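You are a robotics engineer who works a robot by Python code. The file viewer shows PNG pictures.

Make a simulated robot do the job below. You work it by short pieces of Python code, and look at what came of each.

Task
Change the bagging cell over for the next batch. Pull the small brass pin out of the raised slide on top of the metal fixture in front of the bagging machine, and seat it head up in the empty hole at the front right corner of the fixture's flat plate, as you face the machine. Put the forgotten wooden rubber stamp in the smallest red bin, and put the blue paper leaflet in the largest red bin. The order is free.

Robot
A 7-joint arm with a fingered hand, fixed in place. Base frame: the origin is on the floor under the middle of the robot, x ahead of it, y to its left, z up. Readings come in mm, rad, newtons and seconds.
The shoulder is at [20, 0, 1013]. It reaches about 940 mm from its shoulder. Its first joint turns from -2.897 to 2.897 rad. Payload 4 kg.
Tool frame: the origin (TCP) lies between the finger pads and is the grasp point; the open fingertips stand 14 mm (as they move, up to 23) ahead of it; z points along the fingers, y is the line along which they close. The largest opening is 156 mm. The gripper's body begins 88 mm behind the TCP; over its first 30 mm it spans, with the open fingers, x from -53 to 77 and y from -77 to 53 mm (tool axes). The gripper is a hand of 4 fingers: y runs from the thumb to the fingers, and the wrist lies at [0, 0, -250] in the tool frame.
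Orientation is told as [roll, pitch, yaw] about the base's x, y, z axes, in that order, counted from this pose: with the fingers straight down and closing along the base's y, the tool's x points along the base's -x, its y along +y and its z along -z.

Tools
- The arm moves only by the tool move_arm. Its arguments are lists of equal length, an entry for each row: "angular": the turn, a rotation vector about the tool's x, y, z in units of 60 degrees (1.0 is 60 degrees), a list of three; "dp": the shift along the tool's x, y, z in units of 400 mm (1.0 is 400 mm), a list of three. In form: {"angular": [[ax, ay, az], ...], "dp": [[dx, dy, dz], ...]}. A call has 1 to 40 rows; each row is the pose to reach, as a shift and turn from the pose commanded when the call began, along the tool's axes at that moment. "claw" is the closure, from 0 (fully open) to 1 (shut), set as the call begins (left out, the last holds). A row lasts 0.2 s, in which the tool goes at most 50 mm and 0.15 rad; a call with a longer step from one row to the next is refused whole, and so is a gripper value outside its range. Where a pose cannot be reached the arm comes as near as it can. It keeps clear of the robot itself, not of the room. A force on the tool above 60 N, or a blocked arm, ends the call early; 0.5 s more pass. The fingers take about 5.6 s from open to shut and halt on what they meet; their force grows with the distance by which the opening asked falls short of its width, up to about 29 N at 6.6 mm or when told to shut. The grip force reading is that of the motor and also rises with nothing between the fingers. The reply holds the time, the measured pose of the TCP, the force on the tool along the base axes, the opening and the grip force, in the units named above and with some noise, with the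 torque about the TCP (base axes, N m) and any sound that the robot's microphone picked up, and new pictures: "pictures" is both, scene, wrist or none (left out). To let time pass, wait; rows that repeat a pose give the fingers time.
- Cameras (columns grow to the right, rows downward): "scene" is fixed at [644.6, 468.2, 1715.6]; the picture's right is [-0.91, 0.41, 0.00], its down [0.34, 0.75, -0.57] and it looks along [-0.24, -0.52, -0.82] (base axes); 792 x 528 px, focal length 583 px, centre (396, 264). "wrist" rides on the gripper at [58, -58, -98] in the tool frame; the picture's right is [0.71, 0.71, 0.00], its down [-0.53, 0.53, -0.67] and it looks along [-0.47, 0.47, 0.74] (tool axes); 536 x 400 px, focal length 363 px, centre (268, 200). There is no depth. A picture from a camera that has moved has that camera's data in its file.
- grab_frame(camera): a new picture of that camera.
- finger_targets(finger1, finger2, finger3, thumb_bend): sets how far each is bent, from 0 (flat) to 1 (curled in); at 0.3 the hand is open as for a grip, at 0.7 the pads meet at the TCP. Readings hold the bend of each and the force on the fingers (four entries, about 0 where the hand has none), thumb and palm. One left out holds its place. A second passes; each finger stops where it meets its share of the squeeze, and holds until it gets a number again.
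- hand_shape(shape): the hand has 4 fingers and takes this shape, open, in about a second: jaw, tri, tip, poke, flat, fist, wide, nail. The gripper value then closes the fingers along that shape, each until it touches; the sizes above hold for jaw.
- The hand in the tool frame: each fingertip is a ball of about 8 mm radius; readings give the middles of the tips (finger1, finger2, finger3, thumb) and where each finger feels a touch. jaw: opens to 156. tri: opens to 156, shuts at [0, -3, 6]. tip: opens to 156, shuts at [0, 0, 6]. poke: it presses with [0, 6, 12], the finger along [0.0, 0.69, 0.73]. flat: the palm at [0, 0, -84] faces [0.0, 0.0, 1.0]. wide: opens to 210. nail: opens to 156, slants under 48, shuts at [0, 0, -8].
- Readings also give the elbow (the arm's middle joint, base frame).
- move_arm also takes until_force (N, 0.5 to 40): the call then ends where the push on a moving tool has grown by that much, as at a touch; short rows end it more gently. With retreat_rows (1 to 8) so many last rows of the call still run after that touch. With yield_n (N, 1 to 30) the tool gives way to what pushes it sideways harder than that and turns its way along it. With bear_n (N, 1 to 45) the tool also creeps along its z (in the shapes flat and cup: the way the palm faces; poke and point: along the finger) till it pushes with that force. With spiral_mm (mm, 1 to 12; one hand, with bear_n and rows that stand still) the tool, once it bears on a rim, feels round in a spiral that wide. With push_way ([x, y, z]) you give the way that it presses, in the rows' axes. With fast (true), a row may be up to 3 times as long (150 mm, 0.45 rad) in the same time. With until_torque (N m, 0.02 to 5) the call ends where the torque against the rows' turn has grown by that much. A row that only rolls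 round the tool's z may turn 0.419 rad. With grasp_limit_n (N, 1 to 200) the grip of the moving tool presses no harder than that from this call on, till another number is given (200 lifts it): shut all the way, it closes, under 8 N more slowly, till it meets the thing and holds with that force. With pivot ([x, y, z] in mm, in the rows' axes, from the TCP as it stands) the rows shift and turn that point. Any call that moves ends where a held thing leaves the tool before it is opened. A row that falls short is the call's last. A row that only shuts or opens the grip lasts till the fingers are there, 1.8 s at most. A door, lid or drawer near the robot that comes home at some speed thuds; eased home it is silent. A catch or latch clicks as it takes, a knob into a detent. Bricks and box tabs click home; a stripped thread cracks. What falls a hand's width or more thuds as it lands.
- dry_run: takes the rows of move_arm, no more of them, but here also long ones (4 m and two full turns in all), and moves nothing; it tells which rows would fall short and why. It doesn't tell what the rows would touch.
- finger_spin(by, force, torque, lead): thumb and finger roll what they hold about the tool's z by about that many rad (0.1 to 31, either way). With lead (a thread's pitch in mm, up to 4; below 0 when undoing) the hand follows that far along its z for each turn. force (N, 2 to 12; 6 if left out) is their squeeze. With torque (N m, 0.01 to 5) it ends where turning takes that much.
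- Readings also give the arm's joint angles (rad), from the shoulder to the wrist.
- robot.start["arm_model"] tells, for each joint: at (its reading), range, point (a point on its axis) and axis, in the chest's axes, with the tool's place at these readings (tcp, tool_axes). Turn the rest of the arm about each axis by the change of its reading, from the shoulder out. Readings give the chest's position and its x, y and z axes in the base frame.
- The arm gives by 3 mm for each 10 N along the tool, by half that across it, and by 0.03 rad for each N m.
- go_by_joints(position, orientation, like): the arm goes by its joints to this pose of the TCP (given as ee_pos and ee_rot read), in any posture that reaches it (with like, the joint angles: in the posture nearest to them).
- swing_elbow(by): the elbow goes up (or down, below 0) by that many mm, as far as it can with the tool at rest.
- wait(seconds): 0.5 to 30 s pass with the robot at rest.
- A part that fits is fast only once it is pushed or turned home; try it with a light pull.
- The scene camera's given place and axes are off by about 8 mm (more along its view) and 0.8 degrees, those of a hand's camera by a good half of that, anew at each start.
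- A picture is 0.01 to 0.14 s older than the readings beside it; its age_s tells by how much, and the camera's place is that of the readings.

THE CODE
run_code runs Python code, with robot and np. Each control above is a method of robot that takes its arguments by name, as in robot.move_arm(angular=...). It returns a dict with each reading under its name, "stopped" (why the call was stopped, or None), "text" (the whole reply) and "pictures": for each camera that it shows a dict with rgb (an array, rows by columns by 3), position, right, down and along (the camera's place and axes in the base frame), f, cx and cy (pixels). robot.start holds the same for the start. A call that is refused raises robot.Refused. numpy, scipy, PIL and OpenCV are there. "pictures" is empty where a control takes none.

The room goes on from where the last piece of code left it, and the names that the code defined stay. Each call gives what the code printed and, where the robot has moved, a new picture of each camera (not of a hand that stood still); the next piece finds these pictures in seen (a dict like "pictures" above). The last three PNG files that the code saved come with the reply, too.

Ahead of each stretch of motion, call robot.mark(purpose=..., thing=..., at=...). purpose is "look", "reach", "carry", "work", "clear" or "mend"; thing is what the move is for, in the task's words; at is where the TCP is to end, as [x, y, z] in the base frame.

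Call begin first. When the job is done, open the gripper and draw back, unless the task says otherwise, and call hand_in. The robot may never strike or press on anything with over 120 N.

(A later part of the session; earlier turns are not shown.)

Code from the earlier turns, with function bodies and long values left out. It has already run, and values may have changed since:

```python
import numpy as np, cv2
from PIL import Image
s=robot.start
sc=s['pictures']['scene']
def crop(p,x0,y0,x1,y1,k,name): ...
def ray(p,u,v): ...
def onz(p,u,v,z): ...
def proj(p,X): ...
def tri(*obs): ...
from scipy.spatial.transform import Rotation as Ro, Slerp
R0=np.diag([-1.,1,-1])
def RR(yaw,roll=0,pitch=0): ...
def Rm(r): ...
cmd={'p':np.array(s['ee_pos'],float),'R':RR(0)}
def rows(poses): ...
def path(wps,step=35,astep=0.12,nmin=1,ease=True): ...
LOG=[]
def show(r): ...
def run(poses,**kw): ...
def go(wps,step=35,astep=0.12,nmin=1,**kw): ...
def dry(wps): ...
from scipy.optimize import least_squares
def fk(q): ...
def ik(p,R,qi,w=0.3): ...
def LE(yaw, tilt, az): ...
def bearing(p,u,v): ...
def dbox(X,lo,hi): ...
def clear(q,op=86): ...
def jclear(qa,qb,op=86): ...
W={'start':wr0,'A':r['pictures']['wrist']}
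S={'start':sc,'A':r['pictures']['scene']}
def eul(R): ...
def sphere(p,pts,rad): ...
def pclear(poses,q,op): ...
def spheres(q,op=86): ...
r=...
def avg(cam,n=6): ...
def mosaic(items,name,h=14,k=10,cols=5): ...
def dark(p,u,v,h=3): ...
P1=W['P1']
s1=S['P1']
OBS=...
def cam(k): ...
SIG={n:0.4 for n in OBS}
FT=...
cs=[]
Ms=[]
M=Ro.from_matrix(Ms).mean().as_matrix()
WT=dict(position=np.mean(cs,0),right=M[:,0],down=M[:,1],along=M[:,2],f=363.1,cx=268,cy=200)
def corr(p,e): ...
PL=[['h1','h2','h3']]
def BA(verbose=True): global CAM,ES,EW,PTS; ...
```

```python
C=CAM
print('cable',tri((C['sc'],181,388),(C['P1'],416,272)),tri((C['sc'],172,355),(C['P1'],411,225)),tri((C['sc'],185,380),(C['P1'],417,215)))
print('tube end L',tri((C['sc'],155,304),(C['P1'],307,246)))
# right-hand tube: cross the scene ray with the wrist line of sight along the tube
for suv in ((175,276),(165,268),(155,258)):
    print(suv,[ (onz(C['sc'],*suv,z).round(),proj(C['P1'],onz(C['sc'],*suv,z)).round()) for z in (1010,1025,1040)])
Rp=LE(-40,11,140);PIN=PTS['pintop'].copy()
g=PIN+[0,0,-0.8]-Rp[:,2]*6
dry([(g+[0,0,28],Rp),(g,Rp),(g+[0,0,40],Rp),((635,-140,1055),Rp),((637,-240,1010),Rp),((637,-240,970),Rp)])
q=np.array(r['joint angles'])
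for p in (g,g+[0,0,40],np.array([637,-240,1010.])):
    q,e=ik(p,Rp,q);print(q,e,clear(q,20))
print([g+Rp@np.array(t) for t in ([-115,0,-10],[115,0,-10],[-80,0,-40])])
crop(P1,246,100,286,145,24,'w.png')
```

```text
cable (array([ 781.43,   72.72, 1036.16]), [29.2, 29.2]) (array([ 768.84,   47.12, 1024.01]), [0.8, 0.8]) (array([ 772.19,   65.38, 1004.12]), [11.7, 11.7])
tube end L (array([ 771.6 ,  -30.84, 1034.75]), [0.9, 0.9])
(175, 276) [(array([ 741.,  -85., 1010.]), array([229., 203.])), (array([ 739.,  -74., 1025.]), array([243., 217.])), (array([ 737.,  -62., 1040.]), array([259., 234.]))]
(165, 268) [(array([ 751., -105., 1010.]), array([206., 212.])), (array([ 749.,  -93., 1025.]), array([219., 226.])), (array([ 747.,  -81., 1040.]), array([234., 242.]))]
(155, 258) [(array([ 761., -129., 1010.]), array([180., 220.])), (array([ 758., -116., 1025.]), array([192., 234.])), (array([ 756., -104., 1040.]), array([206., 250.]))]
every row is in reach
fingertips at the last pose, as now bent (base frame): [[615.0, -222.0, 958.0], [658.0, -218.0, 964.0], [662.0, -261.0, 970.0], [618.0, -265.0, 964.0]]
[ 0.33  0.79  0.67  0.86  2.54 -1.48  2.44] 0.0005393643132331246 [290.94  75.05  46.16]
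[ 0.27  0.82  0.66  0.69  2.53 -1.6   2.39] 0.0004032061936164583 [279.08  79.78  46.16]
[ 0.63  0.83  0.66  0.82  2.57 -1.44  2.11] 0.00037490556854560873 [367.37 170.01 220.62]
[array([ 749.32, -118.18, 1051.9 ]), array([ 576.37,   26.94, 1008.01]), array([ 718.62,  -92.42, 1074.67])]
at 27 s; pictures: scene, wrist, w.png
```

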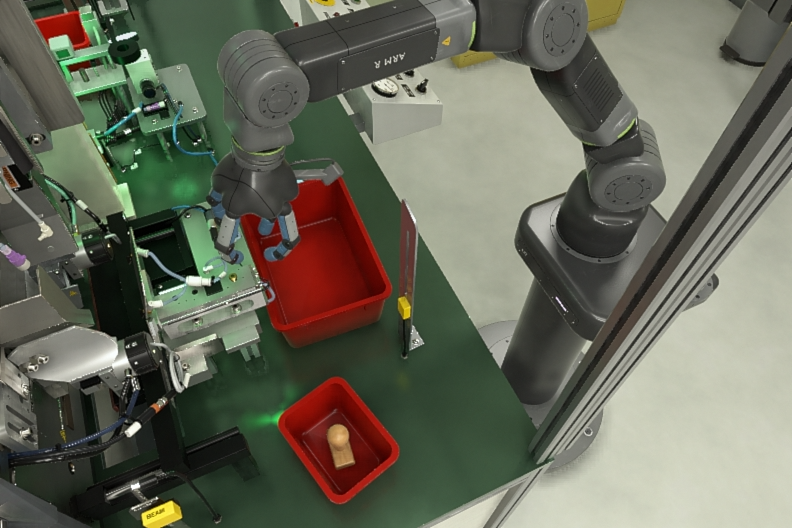

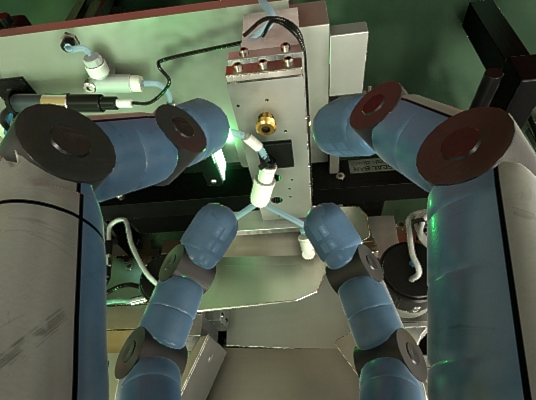

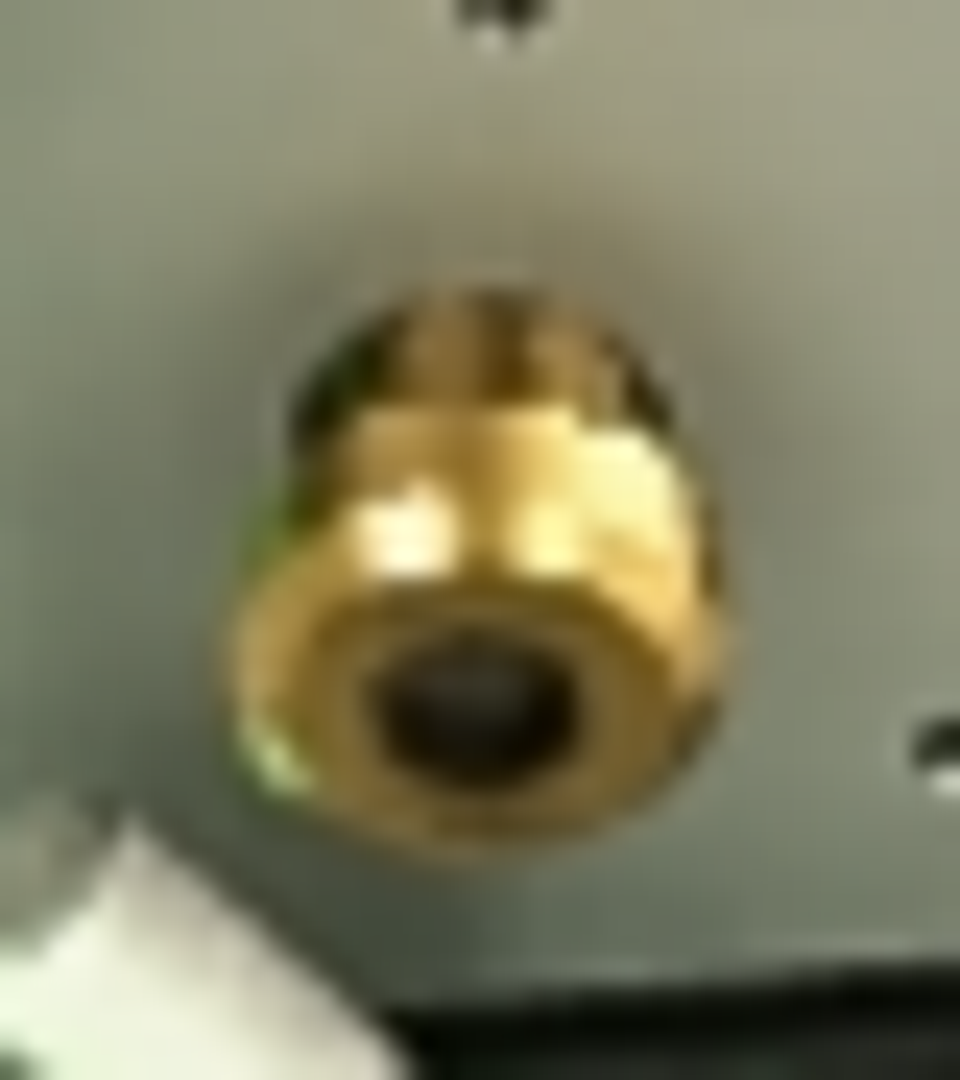

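```python
Rp=LE(-49,12,131)
g=PIN+[0,0,-0.8]-Rp[:,2]*6
robot.mark(purpose='reach',thing='small brass pin',at=g.tolist())
r=robot.hand_shape(shape='tip');show(r)
print([g+Rp@np.array(t) for t in r['fingertips']])
ps=path([(g+[0,0,30],Rp)],nmin=16)
r=run(ps+[ps[-1]],claw=0.85,pictures='both')
```

```text
{'t': 27.5, 'stopped': None, 'ee_pos': [626.2, -40.0, 1085.2], 'ee_rot': [0.181, -0.161, -0.92], 'wrist_force': [-0.4, 0.1, -0.1], 'moment': [-0.01, -0.03, 0.02], 'grip_width': 150.1, 'gripper_force': 0.0, 'finger forces': [0.0, 0.0, 0.0, 0.0, 0.0, 0.1], 'fingertips': [[112.4, -0.3, -9.0], [-0.1, 84.0, 7.4], [-111.9, 0.1, -9.6], [0.4, -85.0, 7.0]], 'joint angles': [0.501, 0.569, 0.747, 1.072, 2.714, -1.391, 2.62], 'elbow': [204.0, -75.8, 1272.3]}
[array([ 590.78,   37.55, 1005.55]), array([ 728.84,    7.23, 1012.9 ]), array([ 734.94, -127.68, 1052.77]), array([ 600.91, -103.21, 1013.19])]
{'t': 31.2, 'stopped': None, 'ee_pos': [664.9, -47.3, 1050.2], 'ee_rot': [-0.001, -0.209, -0.855], 'wrist_force': [-0.2, 0.3, 0.4], 'moment': [0.0, 0.02, 0.0], 'grip_width': 23.3, 'gripper_force': 0.1, 'finger forces': [0.0, 0.0, 0.0, 0.0, 0.1, 0.0], 'fingertips': [[112.4, -0.3, -9.0], [-0.4, 19.6, 6.0], [-115.0, 0.3, -10.4], [0.2, -18.4, 5.5]], 'joint angles': [0.257, 0.819, 0.637, 0.714, 2.512, -1.59, 2.559], 'elbow': [276.1, -43.3, 1214.5]}
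at 31 s; pictures: scene, wrist
```

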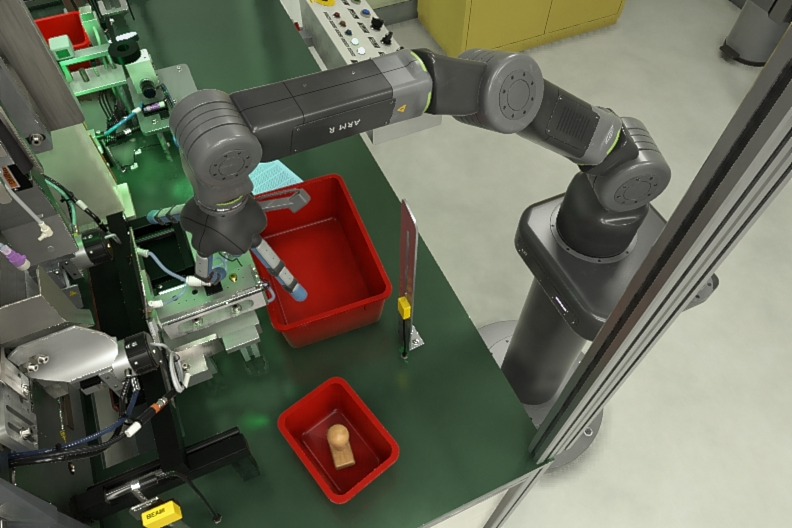

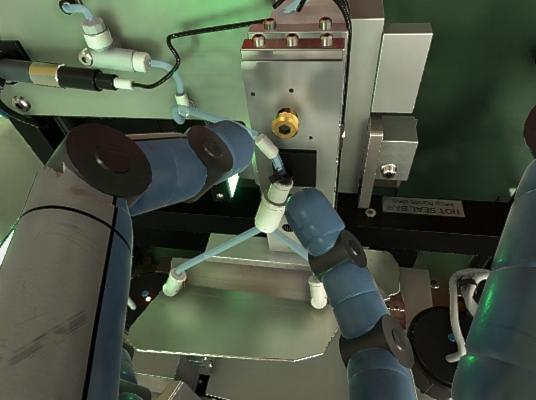

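```python
W['P2']=avg('wrist');S['P2']=avg('scene');P2=W['P2']
c2=corr(P2,EW)
for n in ('h1','h2','h3','pintop','sq2','vscrew'): print(n,proj(c2,PTS[n]))
OBS['h1']['P2']=dark(P2,291,90.5);OBS['h2']['P2']=dark(P2,253.5,92);OBS['h3']['P2']=dark(P2,309,137)
OBS['pintop']['P2']=(285,128.3);OBS['vscrew']['P2']=(85.5,59.3)
OBS['fit_a']['P2']=(260,139);OBS['fit_b']['P2']=(273,154);OBS['cab']['P2']=(169,37)
crop(P2,200,70,350,250,7,'w.png')
crop(P2,0,0,220,140,5,'w2.png')
mosaic([(cam(k),*o[k],n+' '+k) for n,o in OBS.items() for k in o if k=='P2'],'m.png',h=14,k=10,cols=4)
BA()
print('tube',tri((CAM['sc'],143,252),(CAM['P2'],173,284)))
```

```text
h1 [288.96  89.08]
h2 [250.53  92.75]
h3 [308.42 136.62]
pintop [282.09 127.95]
sq2 [313.74 186.32]
vscrew [82.86 57.42]
cost 16.493836088633962 ES [-0.91  1.86  1.94 -6.97  2.05 -5.8 ] EW [-0.3  -1.64  1.21 -0.77 -6.66 -2.4 ] [0.52 0.77 2.11 2.99 3.71 3.1 ] [0.65 0.03 0.62]
knob [413.07 136.09 863.07] [1.89 0.86 2.85] [0.3, 0.6, 0.3]
grom [449.51  78.74 801.24] [2.15 1.38 3.56] [1.1, 0.7, 0.2, 1.0]
grom2 [805.66 203.6  803.25] [2.76 2.05 3.32] [0.1, 0.5, 0.3]
scr1 [420.48  41.2  809.98] [1.87 1.5  3.01] [0.0, 0.0]
scr2 [420.33  62.01 807.06] [1.85 1.27 2.99] [0.4, 0.2, 0.2]
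foot [407.65  70.3  804.74] [1.82 1.23 3.16] [0.2, 0.0, 0.3]
h1 [ 653.74  -44.9  1004.9 ] [1.81 0.55 1.97] [0.1, 0.1, 0.1]
h2 [ 655.76  -61.06 1004.9 ] [1.84 0.65 1.97] [0.2, 0.2, 0.1]
h3 [ 678.12  -36.88 1004.9 ] [1.95 0.56 1.97] [0.1, 0.1, 0.1]
sq2 [ 708.16  -33.89 1007.74] [2.09 0.66 1.97] [0.3, 0.7]
pintop [ 666.21  -47.05 1013.71] [1.94 0.56 1.97] [0.4, 0.1, 0.3]
fit_a [ 674.98  -59.16 1010.24] [2.76 0.98 2.95] [1.1, 0.7, 0.8]
fit_b [ 682.57  -53.24 1012.31] [2.79 0.92 2.8 ] [0.9, 0.6, 0.7]
y_a [ 696.68  -49.37 1013.57] [3.35 1.41 3.23] [0.2, 0.3]
y_b [ 727.48  -59.6  1021.12] [4.68 2.24 4.07] [0.4, 0.8]
nut [ 638.19 -165.27  951.25] [3.26 3.9  5.78] [0.6, 1.8]
vscrew [ 660.98 -160.53  967.73] [2.75 3.01 4.  ] [0.5, 0.6, 0.3]
cab [ 652.03 -111.91  962.27] [2.65 2.13 4.25] [0.5, 1.2, 0.1]
tube (array([ 770.7 , -119.28, 1039.85]), [0.2, 0.2])
at 31 s; pictures: w.png, w2.png, m.png
```

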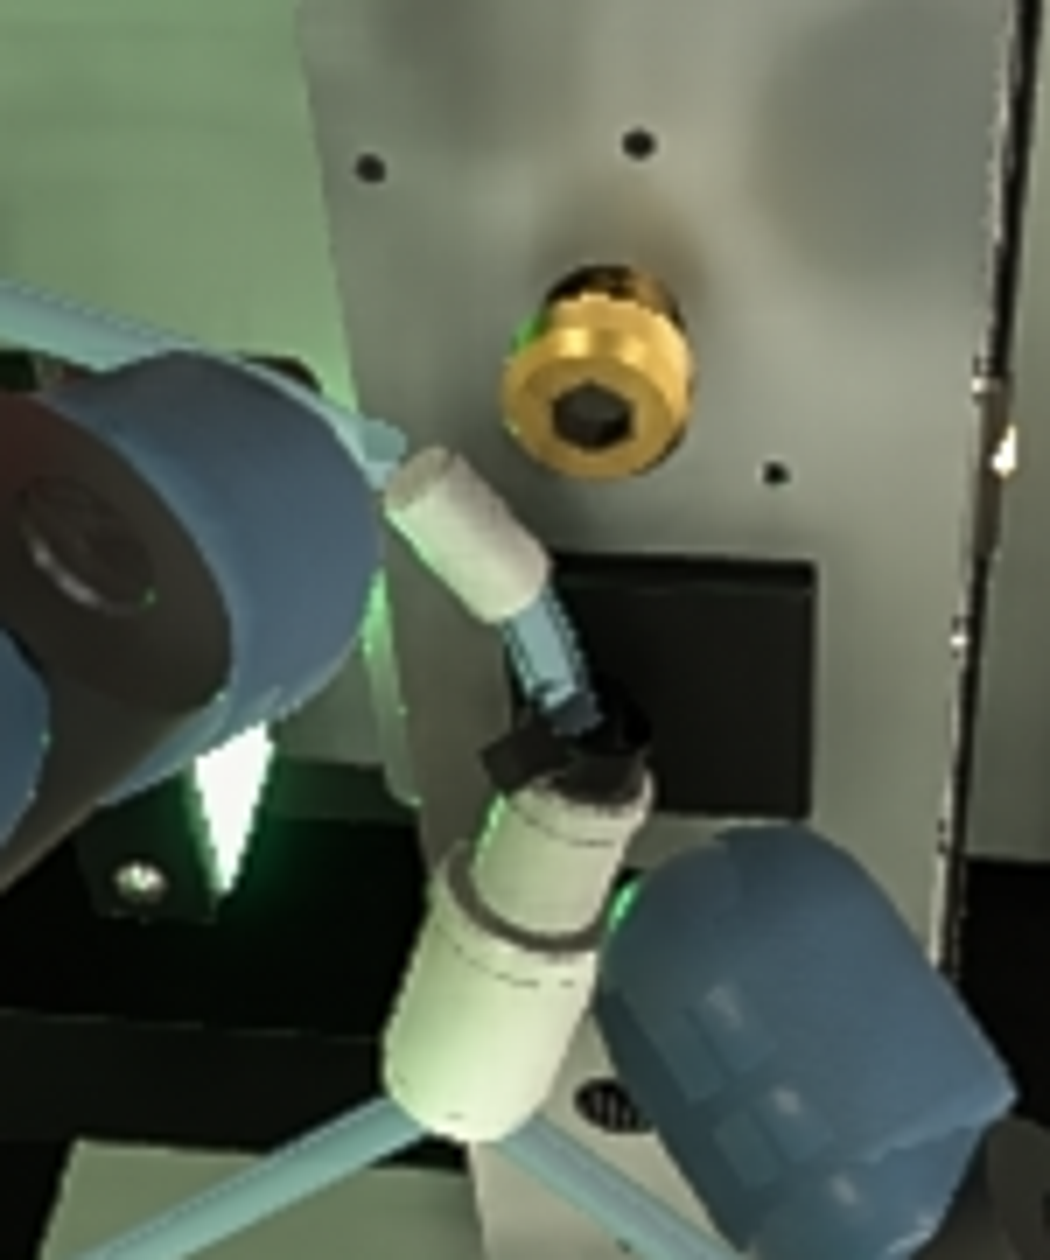

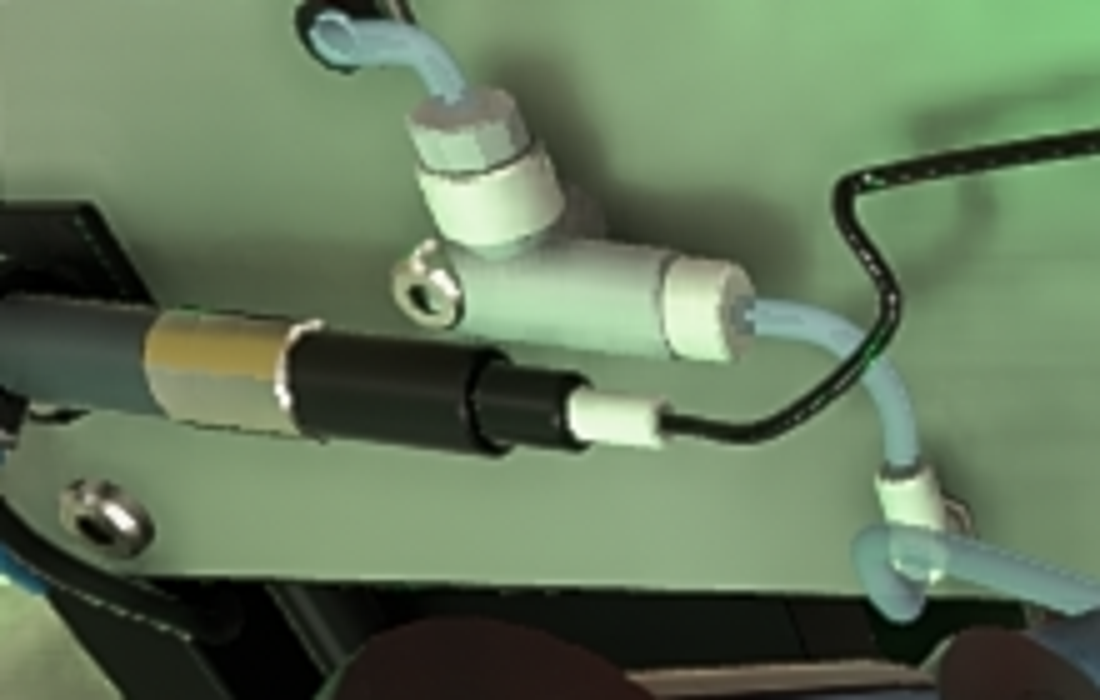

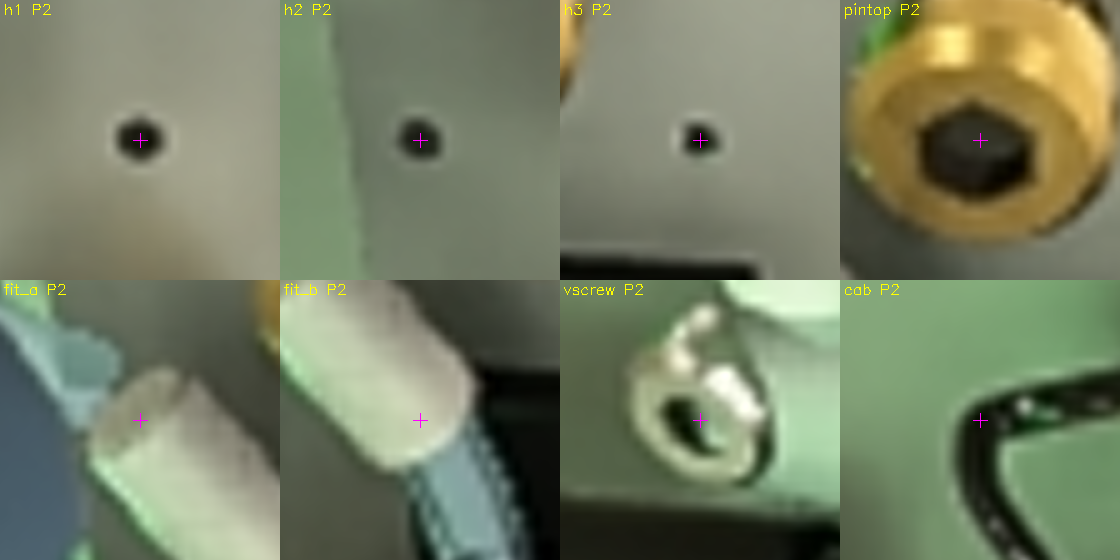

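```python
OBS['pintop']['P2']=(284.5,129.3);OBS['pscrew']={'P2':(20,105),'sc':(187.3,214.7)};SIG['pscrew']=1.0
BA(False);PIN=PTS['pintop'].copy();ZS=PTS['h1'][2];print(PIN,ZS,PTS['pscrew'])
def run(poses,**kw):
    pa=cmd['p'].copy()
    r=robot.move_arm(**rows(poses),**kw)
    if r['stopped'] or 'bear_n' in kw or 'yield_n' in kw:
        m=np.array(r['ee_pos'],float);pe=np.array(poses[-1][0],float)
        if r['stopped'] and 'until_force' in kw and np.linalg.norm(pe-pa)>1e-6:
            P=np.array([pa]+[p for p,_ in poses]);T=np.vstack([np.linspace(P[i],P[i+1],60) for i in range(len(P)-1)])
            cmd['p']=T[np.argmin(np.linalg.norm(T-m,axis=1))]
        else: cmd['p']=m
        Rc=[cmd['R']]+[R for _,R in poses];cmd['R']=min(Rc,key=lambda R:Ro.from_matrix(R.T@Rm(r)).magnitude())
    else:
        cmd['p']=np.array(poses[-1][0],float); cmd['R']=poses[-1][1]
    show(r);print('touch',r.get('touch'),'cmd',cmd['p'],[l for l in r['text'].split('\n') if 'sound' in l or 'hear' in l])
    LOG.append(r); return r
def tipat(x,y,z,R): return np.array([x,y,z])-R@np.array([0,0.4,5.8])
r=go([(tipat(PIN[0],PIN[1],ZS+16,Rp),Rp)],step=10,claw=0.892,pictures='wrist')
W['P3']=r['pictures']['wrist']
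r=go([(tipat(PIN[0],PIN[1],ZS+5,Rp),Rp)],step=1.2,until_force=2,pictures='both')
```

```text
cost 15.768222083747158 ES [-1.64  1.06  2.48 -8.08  2.13 -6.93] EW [-0.2  -1.62  1.35 -0.7  -7.31 -2.91] [0.52 0.76 2.12 2.98 3.74 3.07] [ 0.62 -0.01  0.62]
[ 667.01  -47.31 1013.25] 1004.3339839924514 [ 706.09 -244.68  949.07]
{'t': 32.6, 'stopped': None, 'ee_pos': [666.9, -47.6, 1026.4], 'ee_rot': [-0.001, -0.209, -0.855], 'wrist_force': [0.2, 0.4, 0.4], 'moment': [0.03, 0.01, 0.0], 'grip_width': 17.4, 'gripper_force': 0.0, 'finger forces': [0.1, 0.0, 0.1, 0.1, 0.1, 0.0], 'fingertips': [[113.1, -0.2, -9.5], [0.3, 15.6, 6.4], [-110.3, -0.1, -7.0], [0.0, -15.8, 5.8]], 'joint angles': [0.283, 0.81, 0.639, 0.805, 2.515, -1.522, 2.587], 'elbow': [272.9, -49.1, 1216.4]}
touch None cmd [ 665.92  -46.66 1026.01] []
{'t': 35.4, 'stopped': "stopped in row 11: the force on the tool changed by as much as was asked; the commanded pose now lies on the row's line, as far along as the tool got", 'ee_pos': [666.4, -48.2, 1019.0], 'ee_rot': [-0.001, -0.209, -0.855], 'wrist_force': [-0.4, 0.1, 1.6], 'moment': [0.02, -0.01, 0.0], 'grip_width': 17.1, 'gripper_force': 0.1, 'finger forces': [0.1, 1.2, 0.0, 0.0, 0.0, 0.0], 'fingertips': [[113.7, -0.3, -10.9], [0.3, 15.6, 6.4], [-113.1, 0.4, -9.6], [0.0, -15.8, 5.8]], 'joint angles': [0.29, 0.81, 0.639, 0.827, 2.515, -1.501, 2.594], 'elbow': [272.5, -52.4, 1218.1]}
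touch [None, [5.3, 14.0, 14.9], None, None] cmd [ 665.92  -46.66 1019.01] []
at 35 s; pictures: scene, wrist
```

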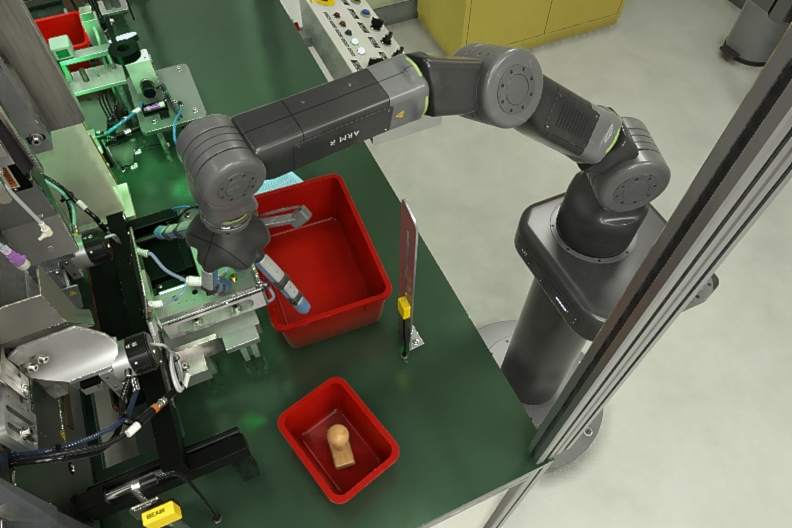

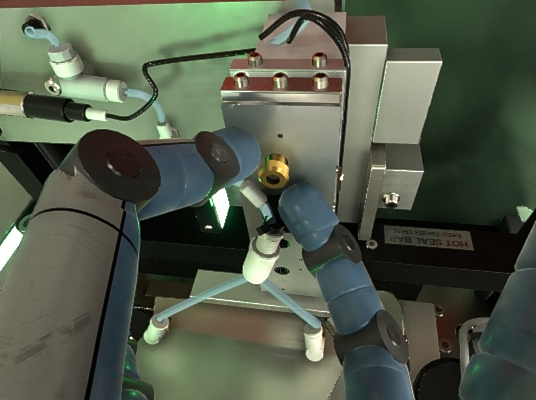

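```python
W['P4']=avg('wrist');P4=W['P4'];c4=corr(P4,EW)
for n in ('h1','h2','h3','pintop'): print(n,proj(c4,PTS[n]))
OBS['h1']['P4']=dark(P4,280.3,135.7);OBS['pintop']['P4']=dark(P4,272.7,180.3,6);print(OBS['h1']['P4'],OBS['pintop']['P4'])
crop(P4,220,115,340,245,9,'w.png')
BA(False);PIN=PTS['pintop'].copy();ZS=PTS['h1'][2];print(PIN,ZS)
print('pin top in tool',Rm(r).T@(PIN-r['ee_pos']))
wt=corr(WT,EW)
for z in (4,5,6,7): print(onz(wt,*OBS['pintop']['P4'],z))
```

```text
h1 [283.88 139.74]
h2 [239.72 142.26]
h3 [306.87 187.84]
pintop [276.2  182.79]
(np.float64(280.21937891309796), np.float64(135.95315301778112)) (np.float64(272.8721050429475), np.float64(180.39085509422193))
cost 22.4521846100318 ES [-1.04  1.38  3.48 -7.64  1.29 -5.16] EW [ 0.06 -1.16  1.18  0.89 -9.28 -3.81] [0.51 0.76 2.11 2.93 3.7  3.1 ] [ 0.56 -0.3   0.57]
[ 666.67  -47.82 1013.46] 1004.1759653478447
pin top in tool [1.26 0.46 5.4 ]
[ 2.12 -0.73  4.  ]
[ 1.56 -0.16  5.  ]
[0.99 0.41 6.  ]
[0.43 0.98 7.  ]
at 35 s; pictures: w.png
```

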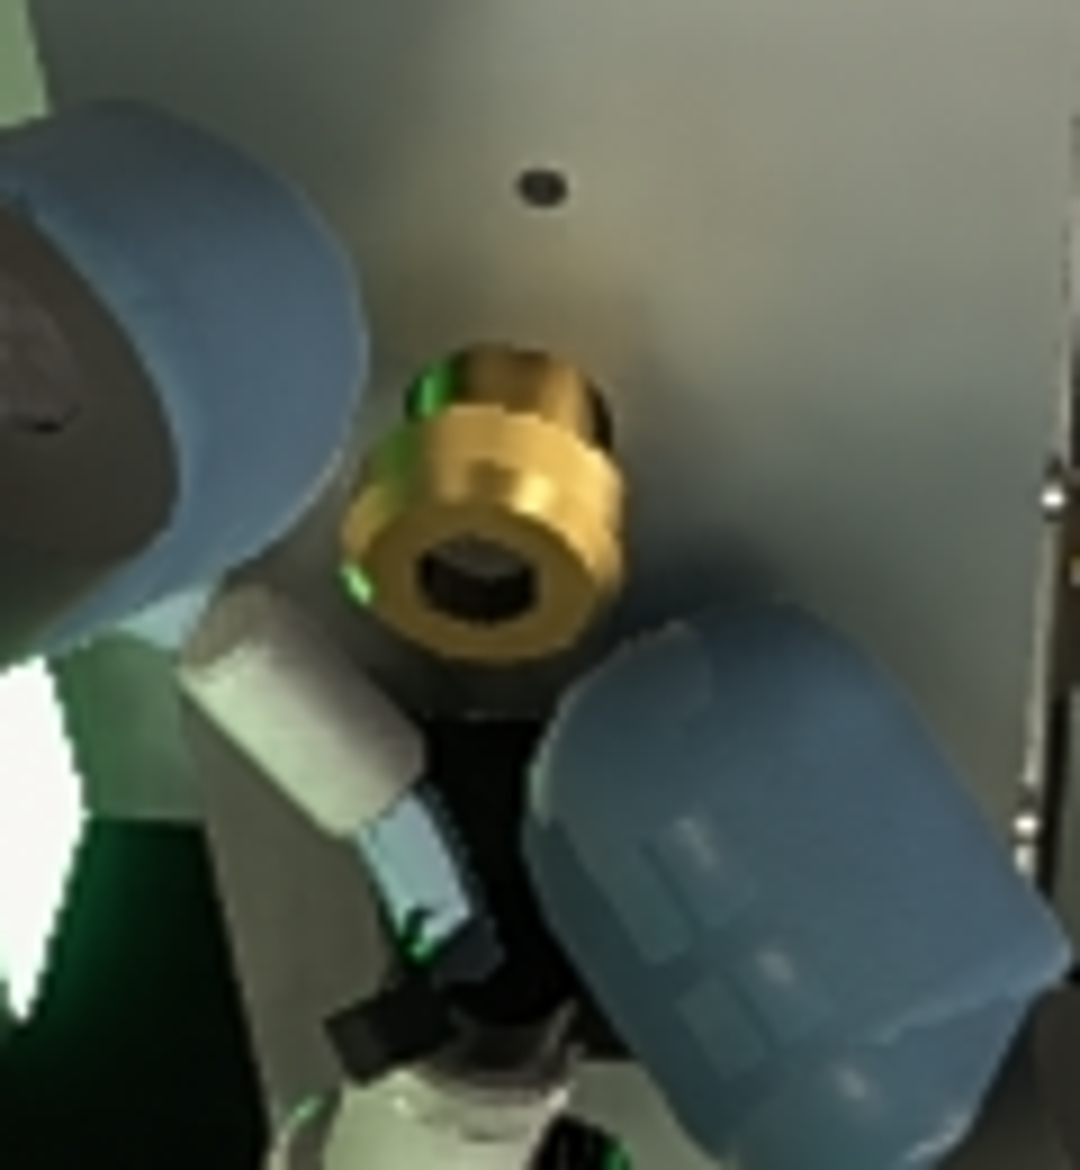

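```python
pg=cmd['p']+np.array([-0.656,0.755,0])*0.9+[0,0,-0.4]
r=run([(pg,Rp)]*3,claw=1.0,grasp_limit_n=18,pictures='wrist')
W['G']=avg('wrist');crop(W['G'],220,115,340,245,9,'w.png')
```

```text
{'t': 36.6, 'stopped': None, 'ee_pos': [665.9, -47.2, 1022.0], 'ee_rot': [0.0, -0.212, -0.855], 'wrist_force': [2.0, -0.5, 6.0], 'moment': [-0.08, 0.01, -0.02], 'grip_width': 9.6, 'gripper_force': 13.4, 'finger forces': [0.0, 23.7, 0.0, 0.1, 14.7, 0.1], 'fingertips': [[106.1, 0.4, -3.4], [-0.9, 5.7, 2.3], [-102.5, -0.5, -1.9], [-0.5, -6.2, 3.5]], 'joint angles': [0.29, 0.806, 0.639, 0.829, 2.515, -1.501, 2.594], 'elbow': [272.2, -50.2, 1219.3]}
touch [None, [0.4, 2.9, 8.8], None, [2.3, -5.6, 9.7]] cmd [ 665.33  -45.98 1018.61] []
at 37 s; pictures: scene, wrist, w.png
```

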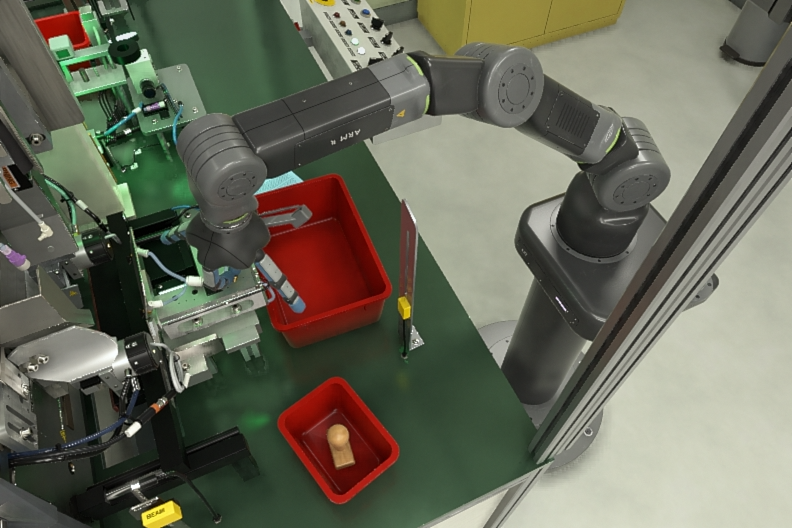

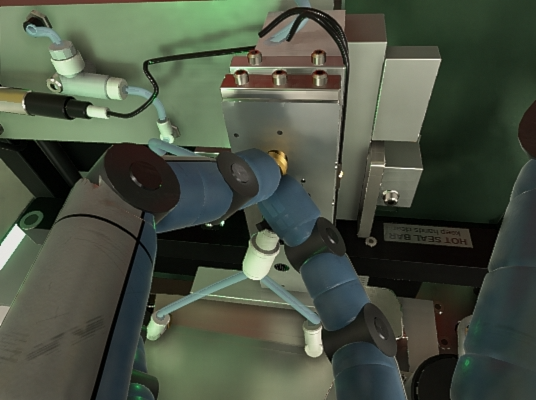

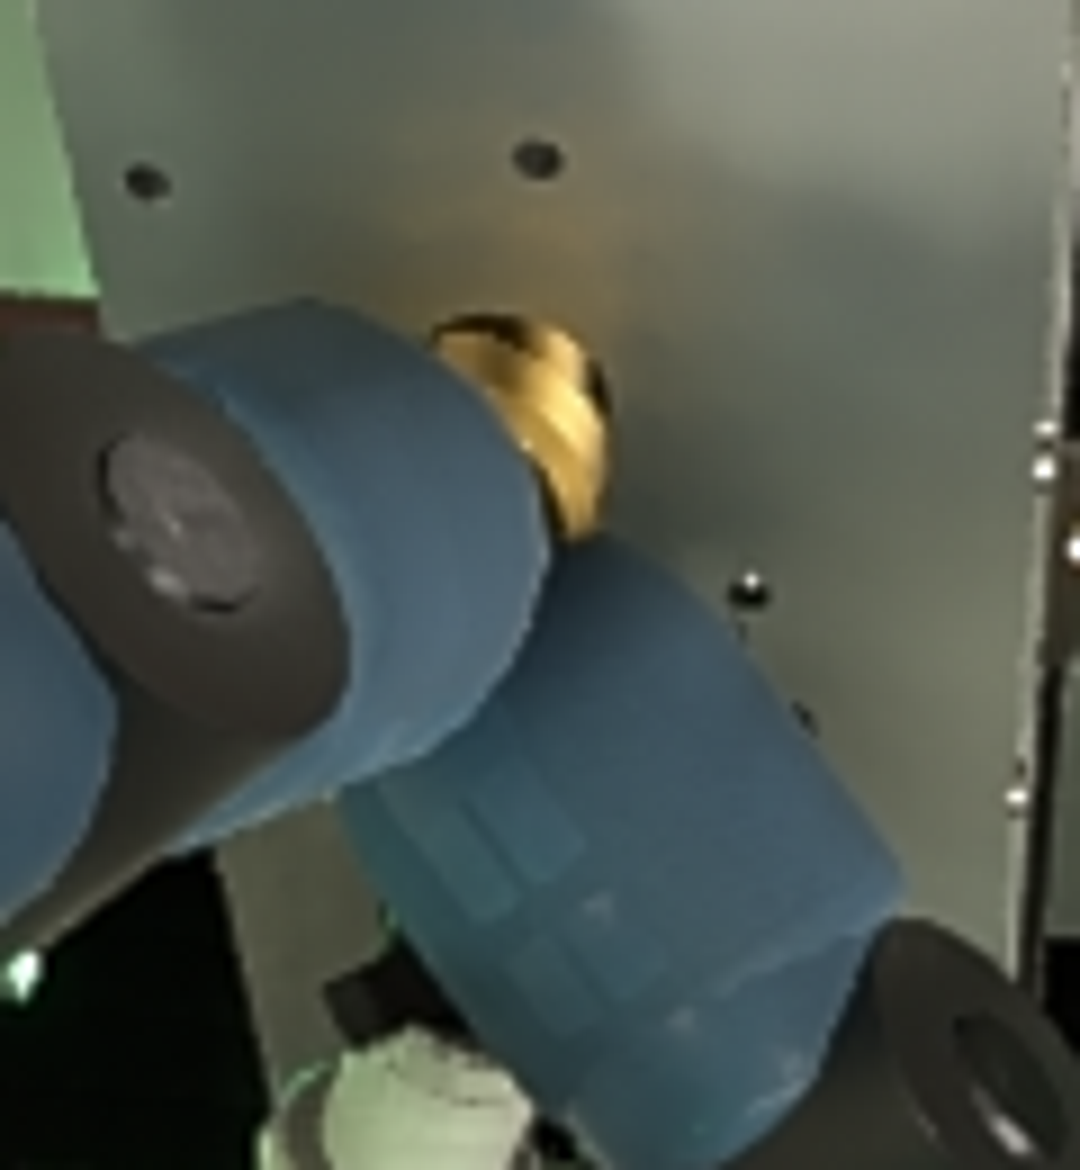

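```python
Rn=LE(-49,6,131)
robot.mark(purpose='mend',thing='small brass pin',at=[PIN[0],PIN[1],1005])
ph=np.array([666.3,-46.6,1036.])
dry([(ph,Rn),(ph+[0,0,8],Rn),((640,-130,1035),Rn),((637,-246,990),Rn)])
ps=[(pg,Rp)]*2+path([(ph,Rn)],step=8)
r=run(ps,claw=0.86)
r=robot.hand_shape(shape='nail');show(r)
ps=path([(ph+[0,0,-4],Rn)],nmin=3)
r=run(ps+[ps[-1]]*2,claw=0.868,pictures='both')
```

```text
every row is in reach
fingertips at the last pose, as now bent (base frame): [[568.0, -167.0, 982.0], [643.0, -244.0, 987.0], [704.0, -324.0, 1002.0], [632.0, -252.0, 986.0]]
{'t': 40.0, 'stopped': None, 'ee_pos': [666.1, -47.8, 1035.7], 'ee_rot': [0.004, -0.109, -0.855], 'wrist_force': [-0.3, 1.0, 0.8], 'moment': [0.01, 0.04, -0.05], 'grip_width': 22.6, 'gripper_force': 0.2, 'finger forces': [0.0, 0.0, 0.0, 0.0, 0.0, 0.1], 'fingertips': [[113.8, 0.8, -11.6], [-0.2, 18.8, 5.2], [-108.3, 0.6, -4.8], [-0.3, -18.9, 6.1]], 'joint angles': [0.232, 0.925, 0.649, 0.546, 2.543, -1.689, 2.505], 'elbow': [293.6, -41.5, 1187.3]}
touch None cmd [ 666.3  -46.6 1036. ] []
{'t': 40.9, 'stopped': None, 'ee_pos': [666.1, -47.9, 1035.5], 'ee_rot': [0.002, -0.109, -0.855], 'wrist_force': [-0.6, 0.8, -0.2], 'moment': [-0.01, -0.03, 0.03], 'grip_width': 146.1, 'gripper_force': 0.1, 'finger forces': [0.1, 0.0, 0.0, 0.0, 0.0, 0.0], 'fingertips': [[113.8, 0.8, -11.6], [0.1, 84.0, 6.8], [-111.8, -0.2, -8.6], [0.3, -85.0, 6.0]], 'joint angles': [0.232, 0.925, 0.649, 0.545, 2.543, -1.691, 2.505], 'elbow': [294.3, -43.9, 1182.9]}
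{'t': 42.6, 'stopped': None, 'ee_pos': [668.5, -47.5, 1031.2], 'ee_rot': [0.004, -0.109, -0.855], 'wrist_force': [-0.6, -0.7, 0.1], 'moment': [0.01, 0.01, -0.02], 'grip_width': 61.2, 'gripper_force': 0.1, 'finger forces': [0.0, 0.0, 0.0, 0.0, 0.0, 0.0], 'fingertips': [[113.8, 0.8, -11.6], [0.3, 32.5, -5.4], [-110.9, 0.4, -7.8], [0.2, -45.3, 6.5]], 'joint angles': [0.239, 0.923, 0.649, 0.565, 2.543, -1.676, 2.51], 'elbow': [292.1, -45.0, 1184.0]}
touch None cmd [ 666.3  -46.6 1032. ] []
at 43 s; pictures: scene, wrist
```

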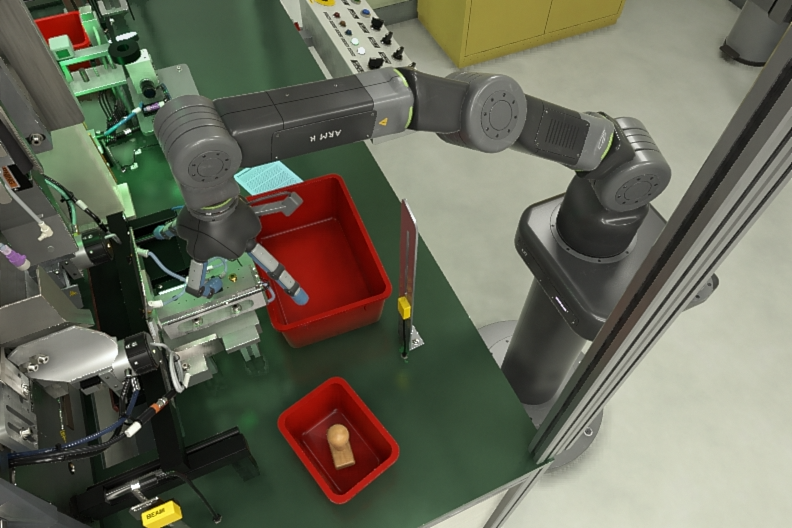

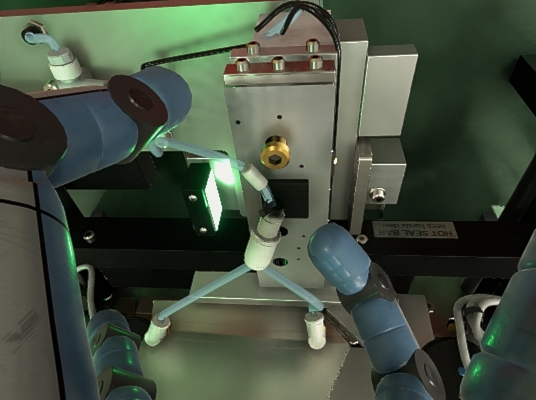

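```python
r=robot.wait(seconds=0.5);show(r)
W['N1']=avg('wrist');crop(W['N1'],190,100,370,290,6,'w.png')
```

```text
{'t': 43.7, 'stopped': None, 'ee_pos': [668.5, -47.5, 1031.2], 'ee_rot': [0.004, -0.109, -0.855], 'wrist_force': [0.2, 0.1, 0.7], 'moment': [0.02, 0.0, 0.0], 'grip_width': 23.1, 'gripper_force': 7.1, 'finger forces': [0.0, 0.1, 0.0, 0.0, 0.1, 0.1], 'fingertips': [[113.8, 0.8, -11.6], [0.3, 16.4, -9.6], [-110.9, 0.4, -7.8], [0.8, -20.6, -8.4]], 'joint angles': [0.239, 0.923, 0.649, 0.565, 2.543, -1.676, 2.51], 'elbow': [292.1, -45.0, 1184.0]}
at 44 s; pictures: scene, wrist, w.png
```

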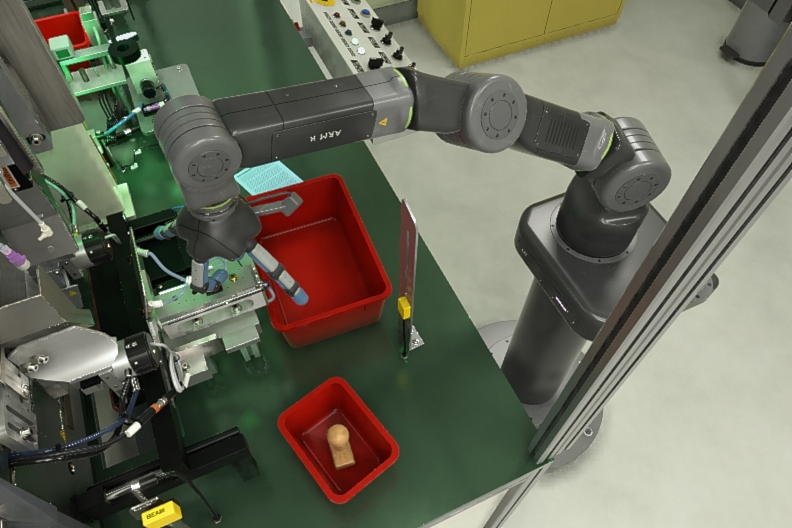

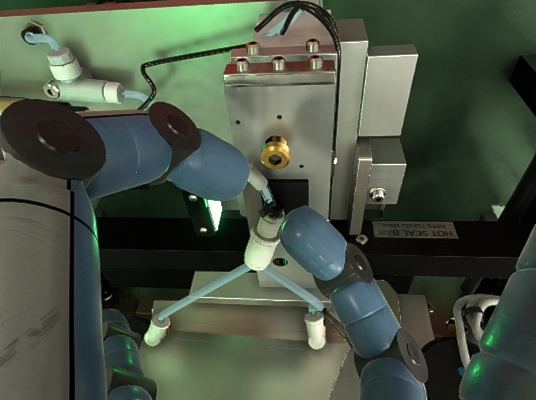

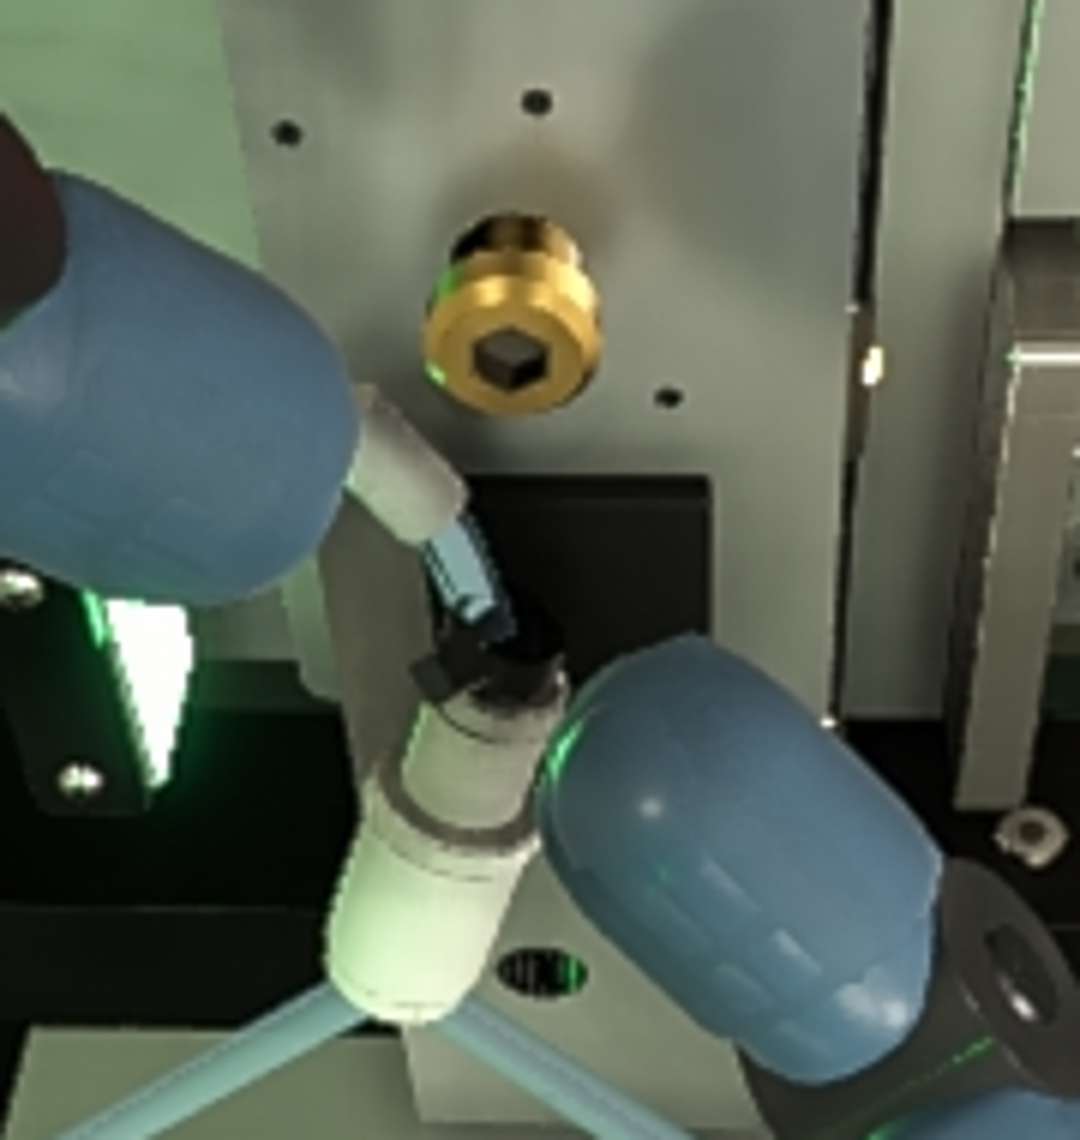

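```python
N1=W['N1']
OBS['h1']['N1']=dark(N1,279.5,117);OBS['h2']['N1']=dark(N1,237.8,122);OBS['h3']['N1']=dark(N1,301.5,166.3);OBS['pintop']['N1']=(190+510/6,100+358/6)
BA(False);PIN=PTS['pintop'].copy();ZS=PTS['h1'][2];print(PIN,ZS)
print({k:(CAM[k]['position']-corr(W[k],EW)['position']) for k in ('P1','P2','P4','N1')})
print('pin top in tool',Rm(r).T@(PIN-r['ee_pos']))
wt=corr(WT,EW)
for z in (16,17,18,19): print(onz(wt,*OBS['pintop']['N1'],z))
for uv_ in ((357,268),(409,352),(176,125),(50,138)):
    o,d=ray(wt,*uv_);print(o+d*(8-o[0])/d[0])
gf=robot.grab_frame(camera='wrist');print(gf['text'])
print(Rm(r).T@(N1['position']-r['ee_pos']),[np.round(c,1) for c in cs])
```

```text
cost 28.975185417209346 ES [-1.    2.19  3.62 -7.    0.75 -4.31] EW [  0.23  -1.08   1.25   1.22 -10.58  -4.2 ] [0.5  0.75 1.99 2.93 3.64 3.1 ] [ 0.53 -0.35  0.56]
[ 667.03  -48.25 1013.01] 1003.4367307817746
{'P1': array([-0.14, -0.18, -0.06]), 'P2': array([-0.38, -0.99, -0.17]), 'P4': array([0.31, 0.23, 0.18]), 'N1': array([0.14, 0.66, 0.12])}
pin top in tool [ 2.38 -1.67 18.03]
[ 2.95 -0.44 16.  ]
[ 2.46  0.07 17.  ]
[ 1.96  0.58 18.  ]
[ 1.46  1.1  19.  ]
[  8.    34.99 -18.2 ]
[  8.    57.56 -40.3 ]
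[  8.   -41.91 -15.1 ]
[  8.   -61.45 -43.33]
taken
[ 58.08 -60.44 -97.14] [array([ 59.6, -57.8, -98.5]), array([ 58.7, -58.8, -97.7]), array([ 59.3, -58.7, -97.5]), array([ 58.9, -58.3, -99.7]), array([ 59.8, -58.7, -97.7]), array([ 59.5, -57.5, -99.9]), array([ 57.6, -57.6, -98.5]), array([ 58.2, -59.1, -99.4]), array([ 58.5, -58.7, -97.7])]
at 44 s; pictures: none, as the robot has not moved
```

```python
EE={'start':((266.0,201.9,1212.6),(0,0,0)),'A':((346.5,129.8,1016.9),(-0.144,-0.101,-0.432)),'B':((405.3,147.2,913.3),(-0.164,-0.191,-0.507)),'C':((373.2,170.2,913.5),(-0.257,0.1,-0.504)),
'P1':((626.3,-40.1,1085.3),(0.181,-0.161,-0.92)),'P2':((664.9,-47.3,1050.2),(-0.001,-0.209,-0.855)),'P4':((666.4,-48.2,1019.0),(-0.001,-0.209,-0.855)),'N1':((668.5,-47.5,1031.2),(0.004,-0.109,-0.855))}
def fromee(p,pos,rot):
    R=Ro.from_euler('xyz',rot).as_matrix()@R0;q=dict(p);q['position']=np.array(pos)+R@WT['position']
    for k in ('right','down','along'): q[k]=R@WT[k]
    return q
Wraw=dict(W)
for k in EE:
    W[k]=fromee(Wraw[k],*EE[k])
    Ma=np.c_[W[k]['right'],W[k]['down'],W[k]['along']];Mb=np.c_[Wraw[k]['right'],Wraw[k]['down'],Wraw[k]['along']]
    print(k,W[k]['position']-Wraw[k]['position'],Ro.from_matrix(Ma@Mb.T).as_rotvec()*1000)
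BA()
print({k:(CAM[k]['position']-corr(W[k],EW)['position']) for k in ('P1','P2','P4','N1')})
```

```text
start [ 0.69 -0.57  0.01] [0.48 1.45 2.03]
A [0.01 0.59 0.69] [-0.03 -0.61 -3.29]
B [ 0.27 -0.36 -0.1 ] [-2.61  1.5   2.83]
C [0.72 0.29 0.85] [-4.26 -1.4  -3.62]
P1 [-0.21  0.66  0.73] [1.26 2.71 2.06]
P2 [ 0.19 -0.12 -0.4 ] [ 0.09  1.97 -0.47]
P4 [ 0.59  0.38 -0.2 ] [ 0.75 -0.12 -0.88]
N1 [0.91 2.1  1.29] [-1.19 -1.55  0.75]
cost 26.387478295859832 ES [-2.02  2.85  5.26 -6.53  0.88 -6.5 ] EW [  0.48  -1.22   2.75   0.39 -12.31  -6.14] [0.51 0.76 2.05 2.91 3.75 3.19] [ 0.26 -0.44  0.52]
knob [414.9  135.17 862.62] [1.87 0.86 2.85] [0.6, 0.4, 0.1]
grom [451.33  77.25 801.62] [2.08 1.4  3.45] [0.7, 0.6, 0.4, 0.8]
grom2 [806.63 202.01 803.66] [2.66 2.12 3.24] [0.5, 0.2, 0.7]
scr1 [422.5   39.67 809.06] [1.84 1.51 2.99] [0.1, 0.1]
scr2 [422.25  60.62 806.16] [1.8  1.27 2.94] [0.3, 0.2, 0.2]
foot [409.5   68.94 803.83] [1.77 1.24 3.12] [0.2, 0.1, 0.3]
h1 [ 655.11  -45.4  1003.65] [1.64 0.44 1.75] [0.2, 0.1, 0.2, 0.3, 0.2]
h2 [ 657.2   -61.52 1003.65] [1.66 0.53 1.75] [0.0, 0.3, 0.0, 0.1]
h3 [ 679.42  -37.42 1003.65] [1.75 0.46 1.75] [0.2, 0.1, 0.2, 0.3]
sq2 [ 709.37  -34.27 1006.72] [1.9  0.58 1.81] [0.3, 0.6]
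pintop [ 667.63  -47.43 1013.09] [1.74 0.45 1.73] [0.3, 0.1, 0.3, 0.2, 0.6]
fit_a [ 676.27  -59.58 1009.19] [2.62 0.93 2.82] [1.0, 0.7, 0.7]
fit_b [ 683.83  -53.65 1011.26] [2.65 0.87 2.7 ] [1.0, 0.7, 0.8]
y_a [ 697.97  -49.75 1012.62] [3.23 1.38 3.15] [0.1, 0.3]
y_b [ 728.71  -59.98 1020.22] [4.58 2.22 4.03] [0.3, 0.7]
nut [ 639.88 -167.6   948.98] [3.06 3.67 5.43] [0.5, 1.4]
vscrew [ 662.7  -162.33  965.93] [2.63 2.89 3.86] [0.3, 0.3, 0.3]
cab [ 653.66 -113.22  960.35] [2.52 2.03 4.07] [0.3, 1.1, 0.1]
pscrew [ 706.8  -245.51  948.75] [2.81 3.95 3.76] [0.2, 0.4]
{'P1': array([ 0.06, -0.21,  0.06]), 'P2': array([ 0.01, -0.14,  0.06]), 'P4': array([0.42, 0.56, 0.24]), 'N1': array([-0.72, -0.15, -0.53])}
at 44 s; pictures: none, as the robot has not moved
```

```python
def fuse(p,pos,rot):
    a=fromee(p,pos,rot);q=dict(p);q['position']=(a['position']+p['position'])/2
    M=Ro.from_matrix([np.c_[x['right'],x['down'],x['along']] for x in (a,a,p)]).mean().as_matrix()
    q['right'],q['down'],q['along']=M.T;return q
for k in EE: W[k]=fuse(Wraw[k],*EE[k])
BA(False);PIN=PTS['pintop'].copy();ZS=PTS['h1'][2];print(PIN,ZS)
def look(name):
    Wraw[name]=avg('wrist');EE[name]=(r['ee_pos'],r['ee_rot']);W[name]=fuse(Wraw[name],*EE[name]);return W[name]
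pt=cmd['p']+Rn@np.array([1.6,0.5,27]);print(pt)
r=go([((pt[0],pt[1],1011),Rn)],step=8,claw=0.89)
r=go([((pt[0],pt[1],1000),Rn)],step=1.2,until_force=3,pictures='both')
look('N2');crop(W['N2'],210,140,340,280,8,'w.png')
```

```text
cost 23.65331693241717 ES [-1.61  3.09  4.81 -6.45  0.43 -5.26] EW [  0.49  -1.19   2.55   0.89 -12.4   -5.81] [0.5  0.75 1.99 2.92 3.71 3.17] [ 0.3  -0.37  0.53]
[ 667.75  -47.93 1012.68] 1003.1581026244652
[ 667.48  -47.2  1004.98]
{'t': 45.2, 'stopped': None, 'ee_pos': [668.3, -47.5, 1009.8], 'ee_rot': [0.001, -0.107, -0.855], 'wrist_force': [-0.7, -0.2, 0.1], 'moment': [-0.01, -0.01, -0.01], 'grip_width': 16.6, 'gripper_force': 0.0, 'finger forces': [0.0, 0.0, 0.0, 0.0, 0.1, 0.0], 'fingertips': [[114.2, -0.3, -11.9], [-1.1, 15.9, -8.6], [-114.6, 0.7, -11.3], [-0.8, -17.0, -7.2]], 'joint angles': [0.272, 0.908, 0.656, 0.665, 2.55, -1.607, 2.536], 'elbow': [290.4, -52.9, 1188.7]}
touch None cmd [ 667.48  -47.2  1011.  ] []
{'t': 47.7, 'stopped': "stopped in row 10: the force on the tool changed by as much as was asked; the commanded pose now lies on the row's line, as far along as the tool got", 'ee_pos': [669.2, -47.7, 1006.0], 'ee_rot': [0.004, -0.109, -0.855], 'wrist_force': [-0.5, -0.4, 1.0], 'moment': [0.01, 0.0, 0.02], 'grip_width': 16.2, 'gripper_force': 0.1, 'finger forces': [0.1, 2.0, 0.1, 0.0, 0.0, 0.0], 'fingertips': [[114.2, -0.3, -11.9], [-1.1, 15.9, -8.6], [-115.0, 0.0, -10.2], [-0.8, -17.0, -7.2]], 'joint angles': [0.279, 0.904, 0.658, 0.688, 2.552, -1.59, 2.543], 'elbow': [287.4, -53.3, 1190.7]}
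touch [None, [-5.1, 18.6, -0.6], None, None] cmd [ 667.48  -47.2  1005.99] []
at 48 s; pictures: scene, wrist, w.png
```

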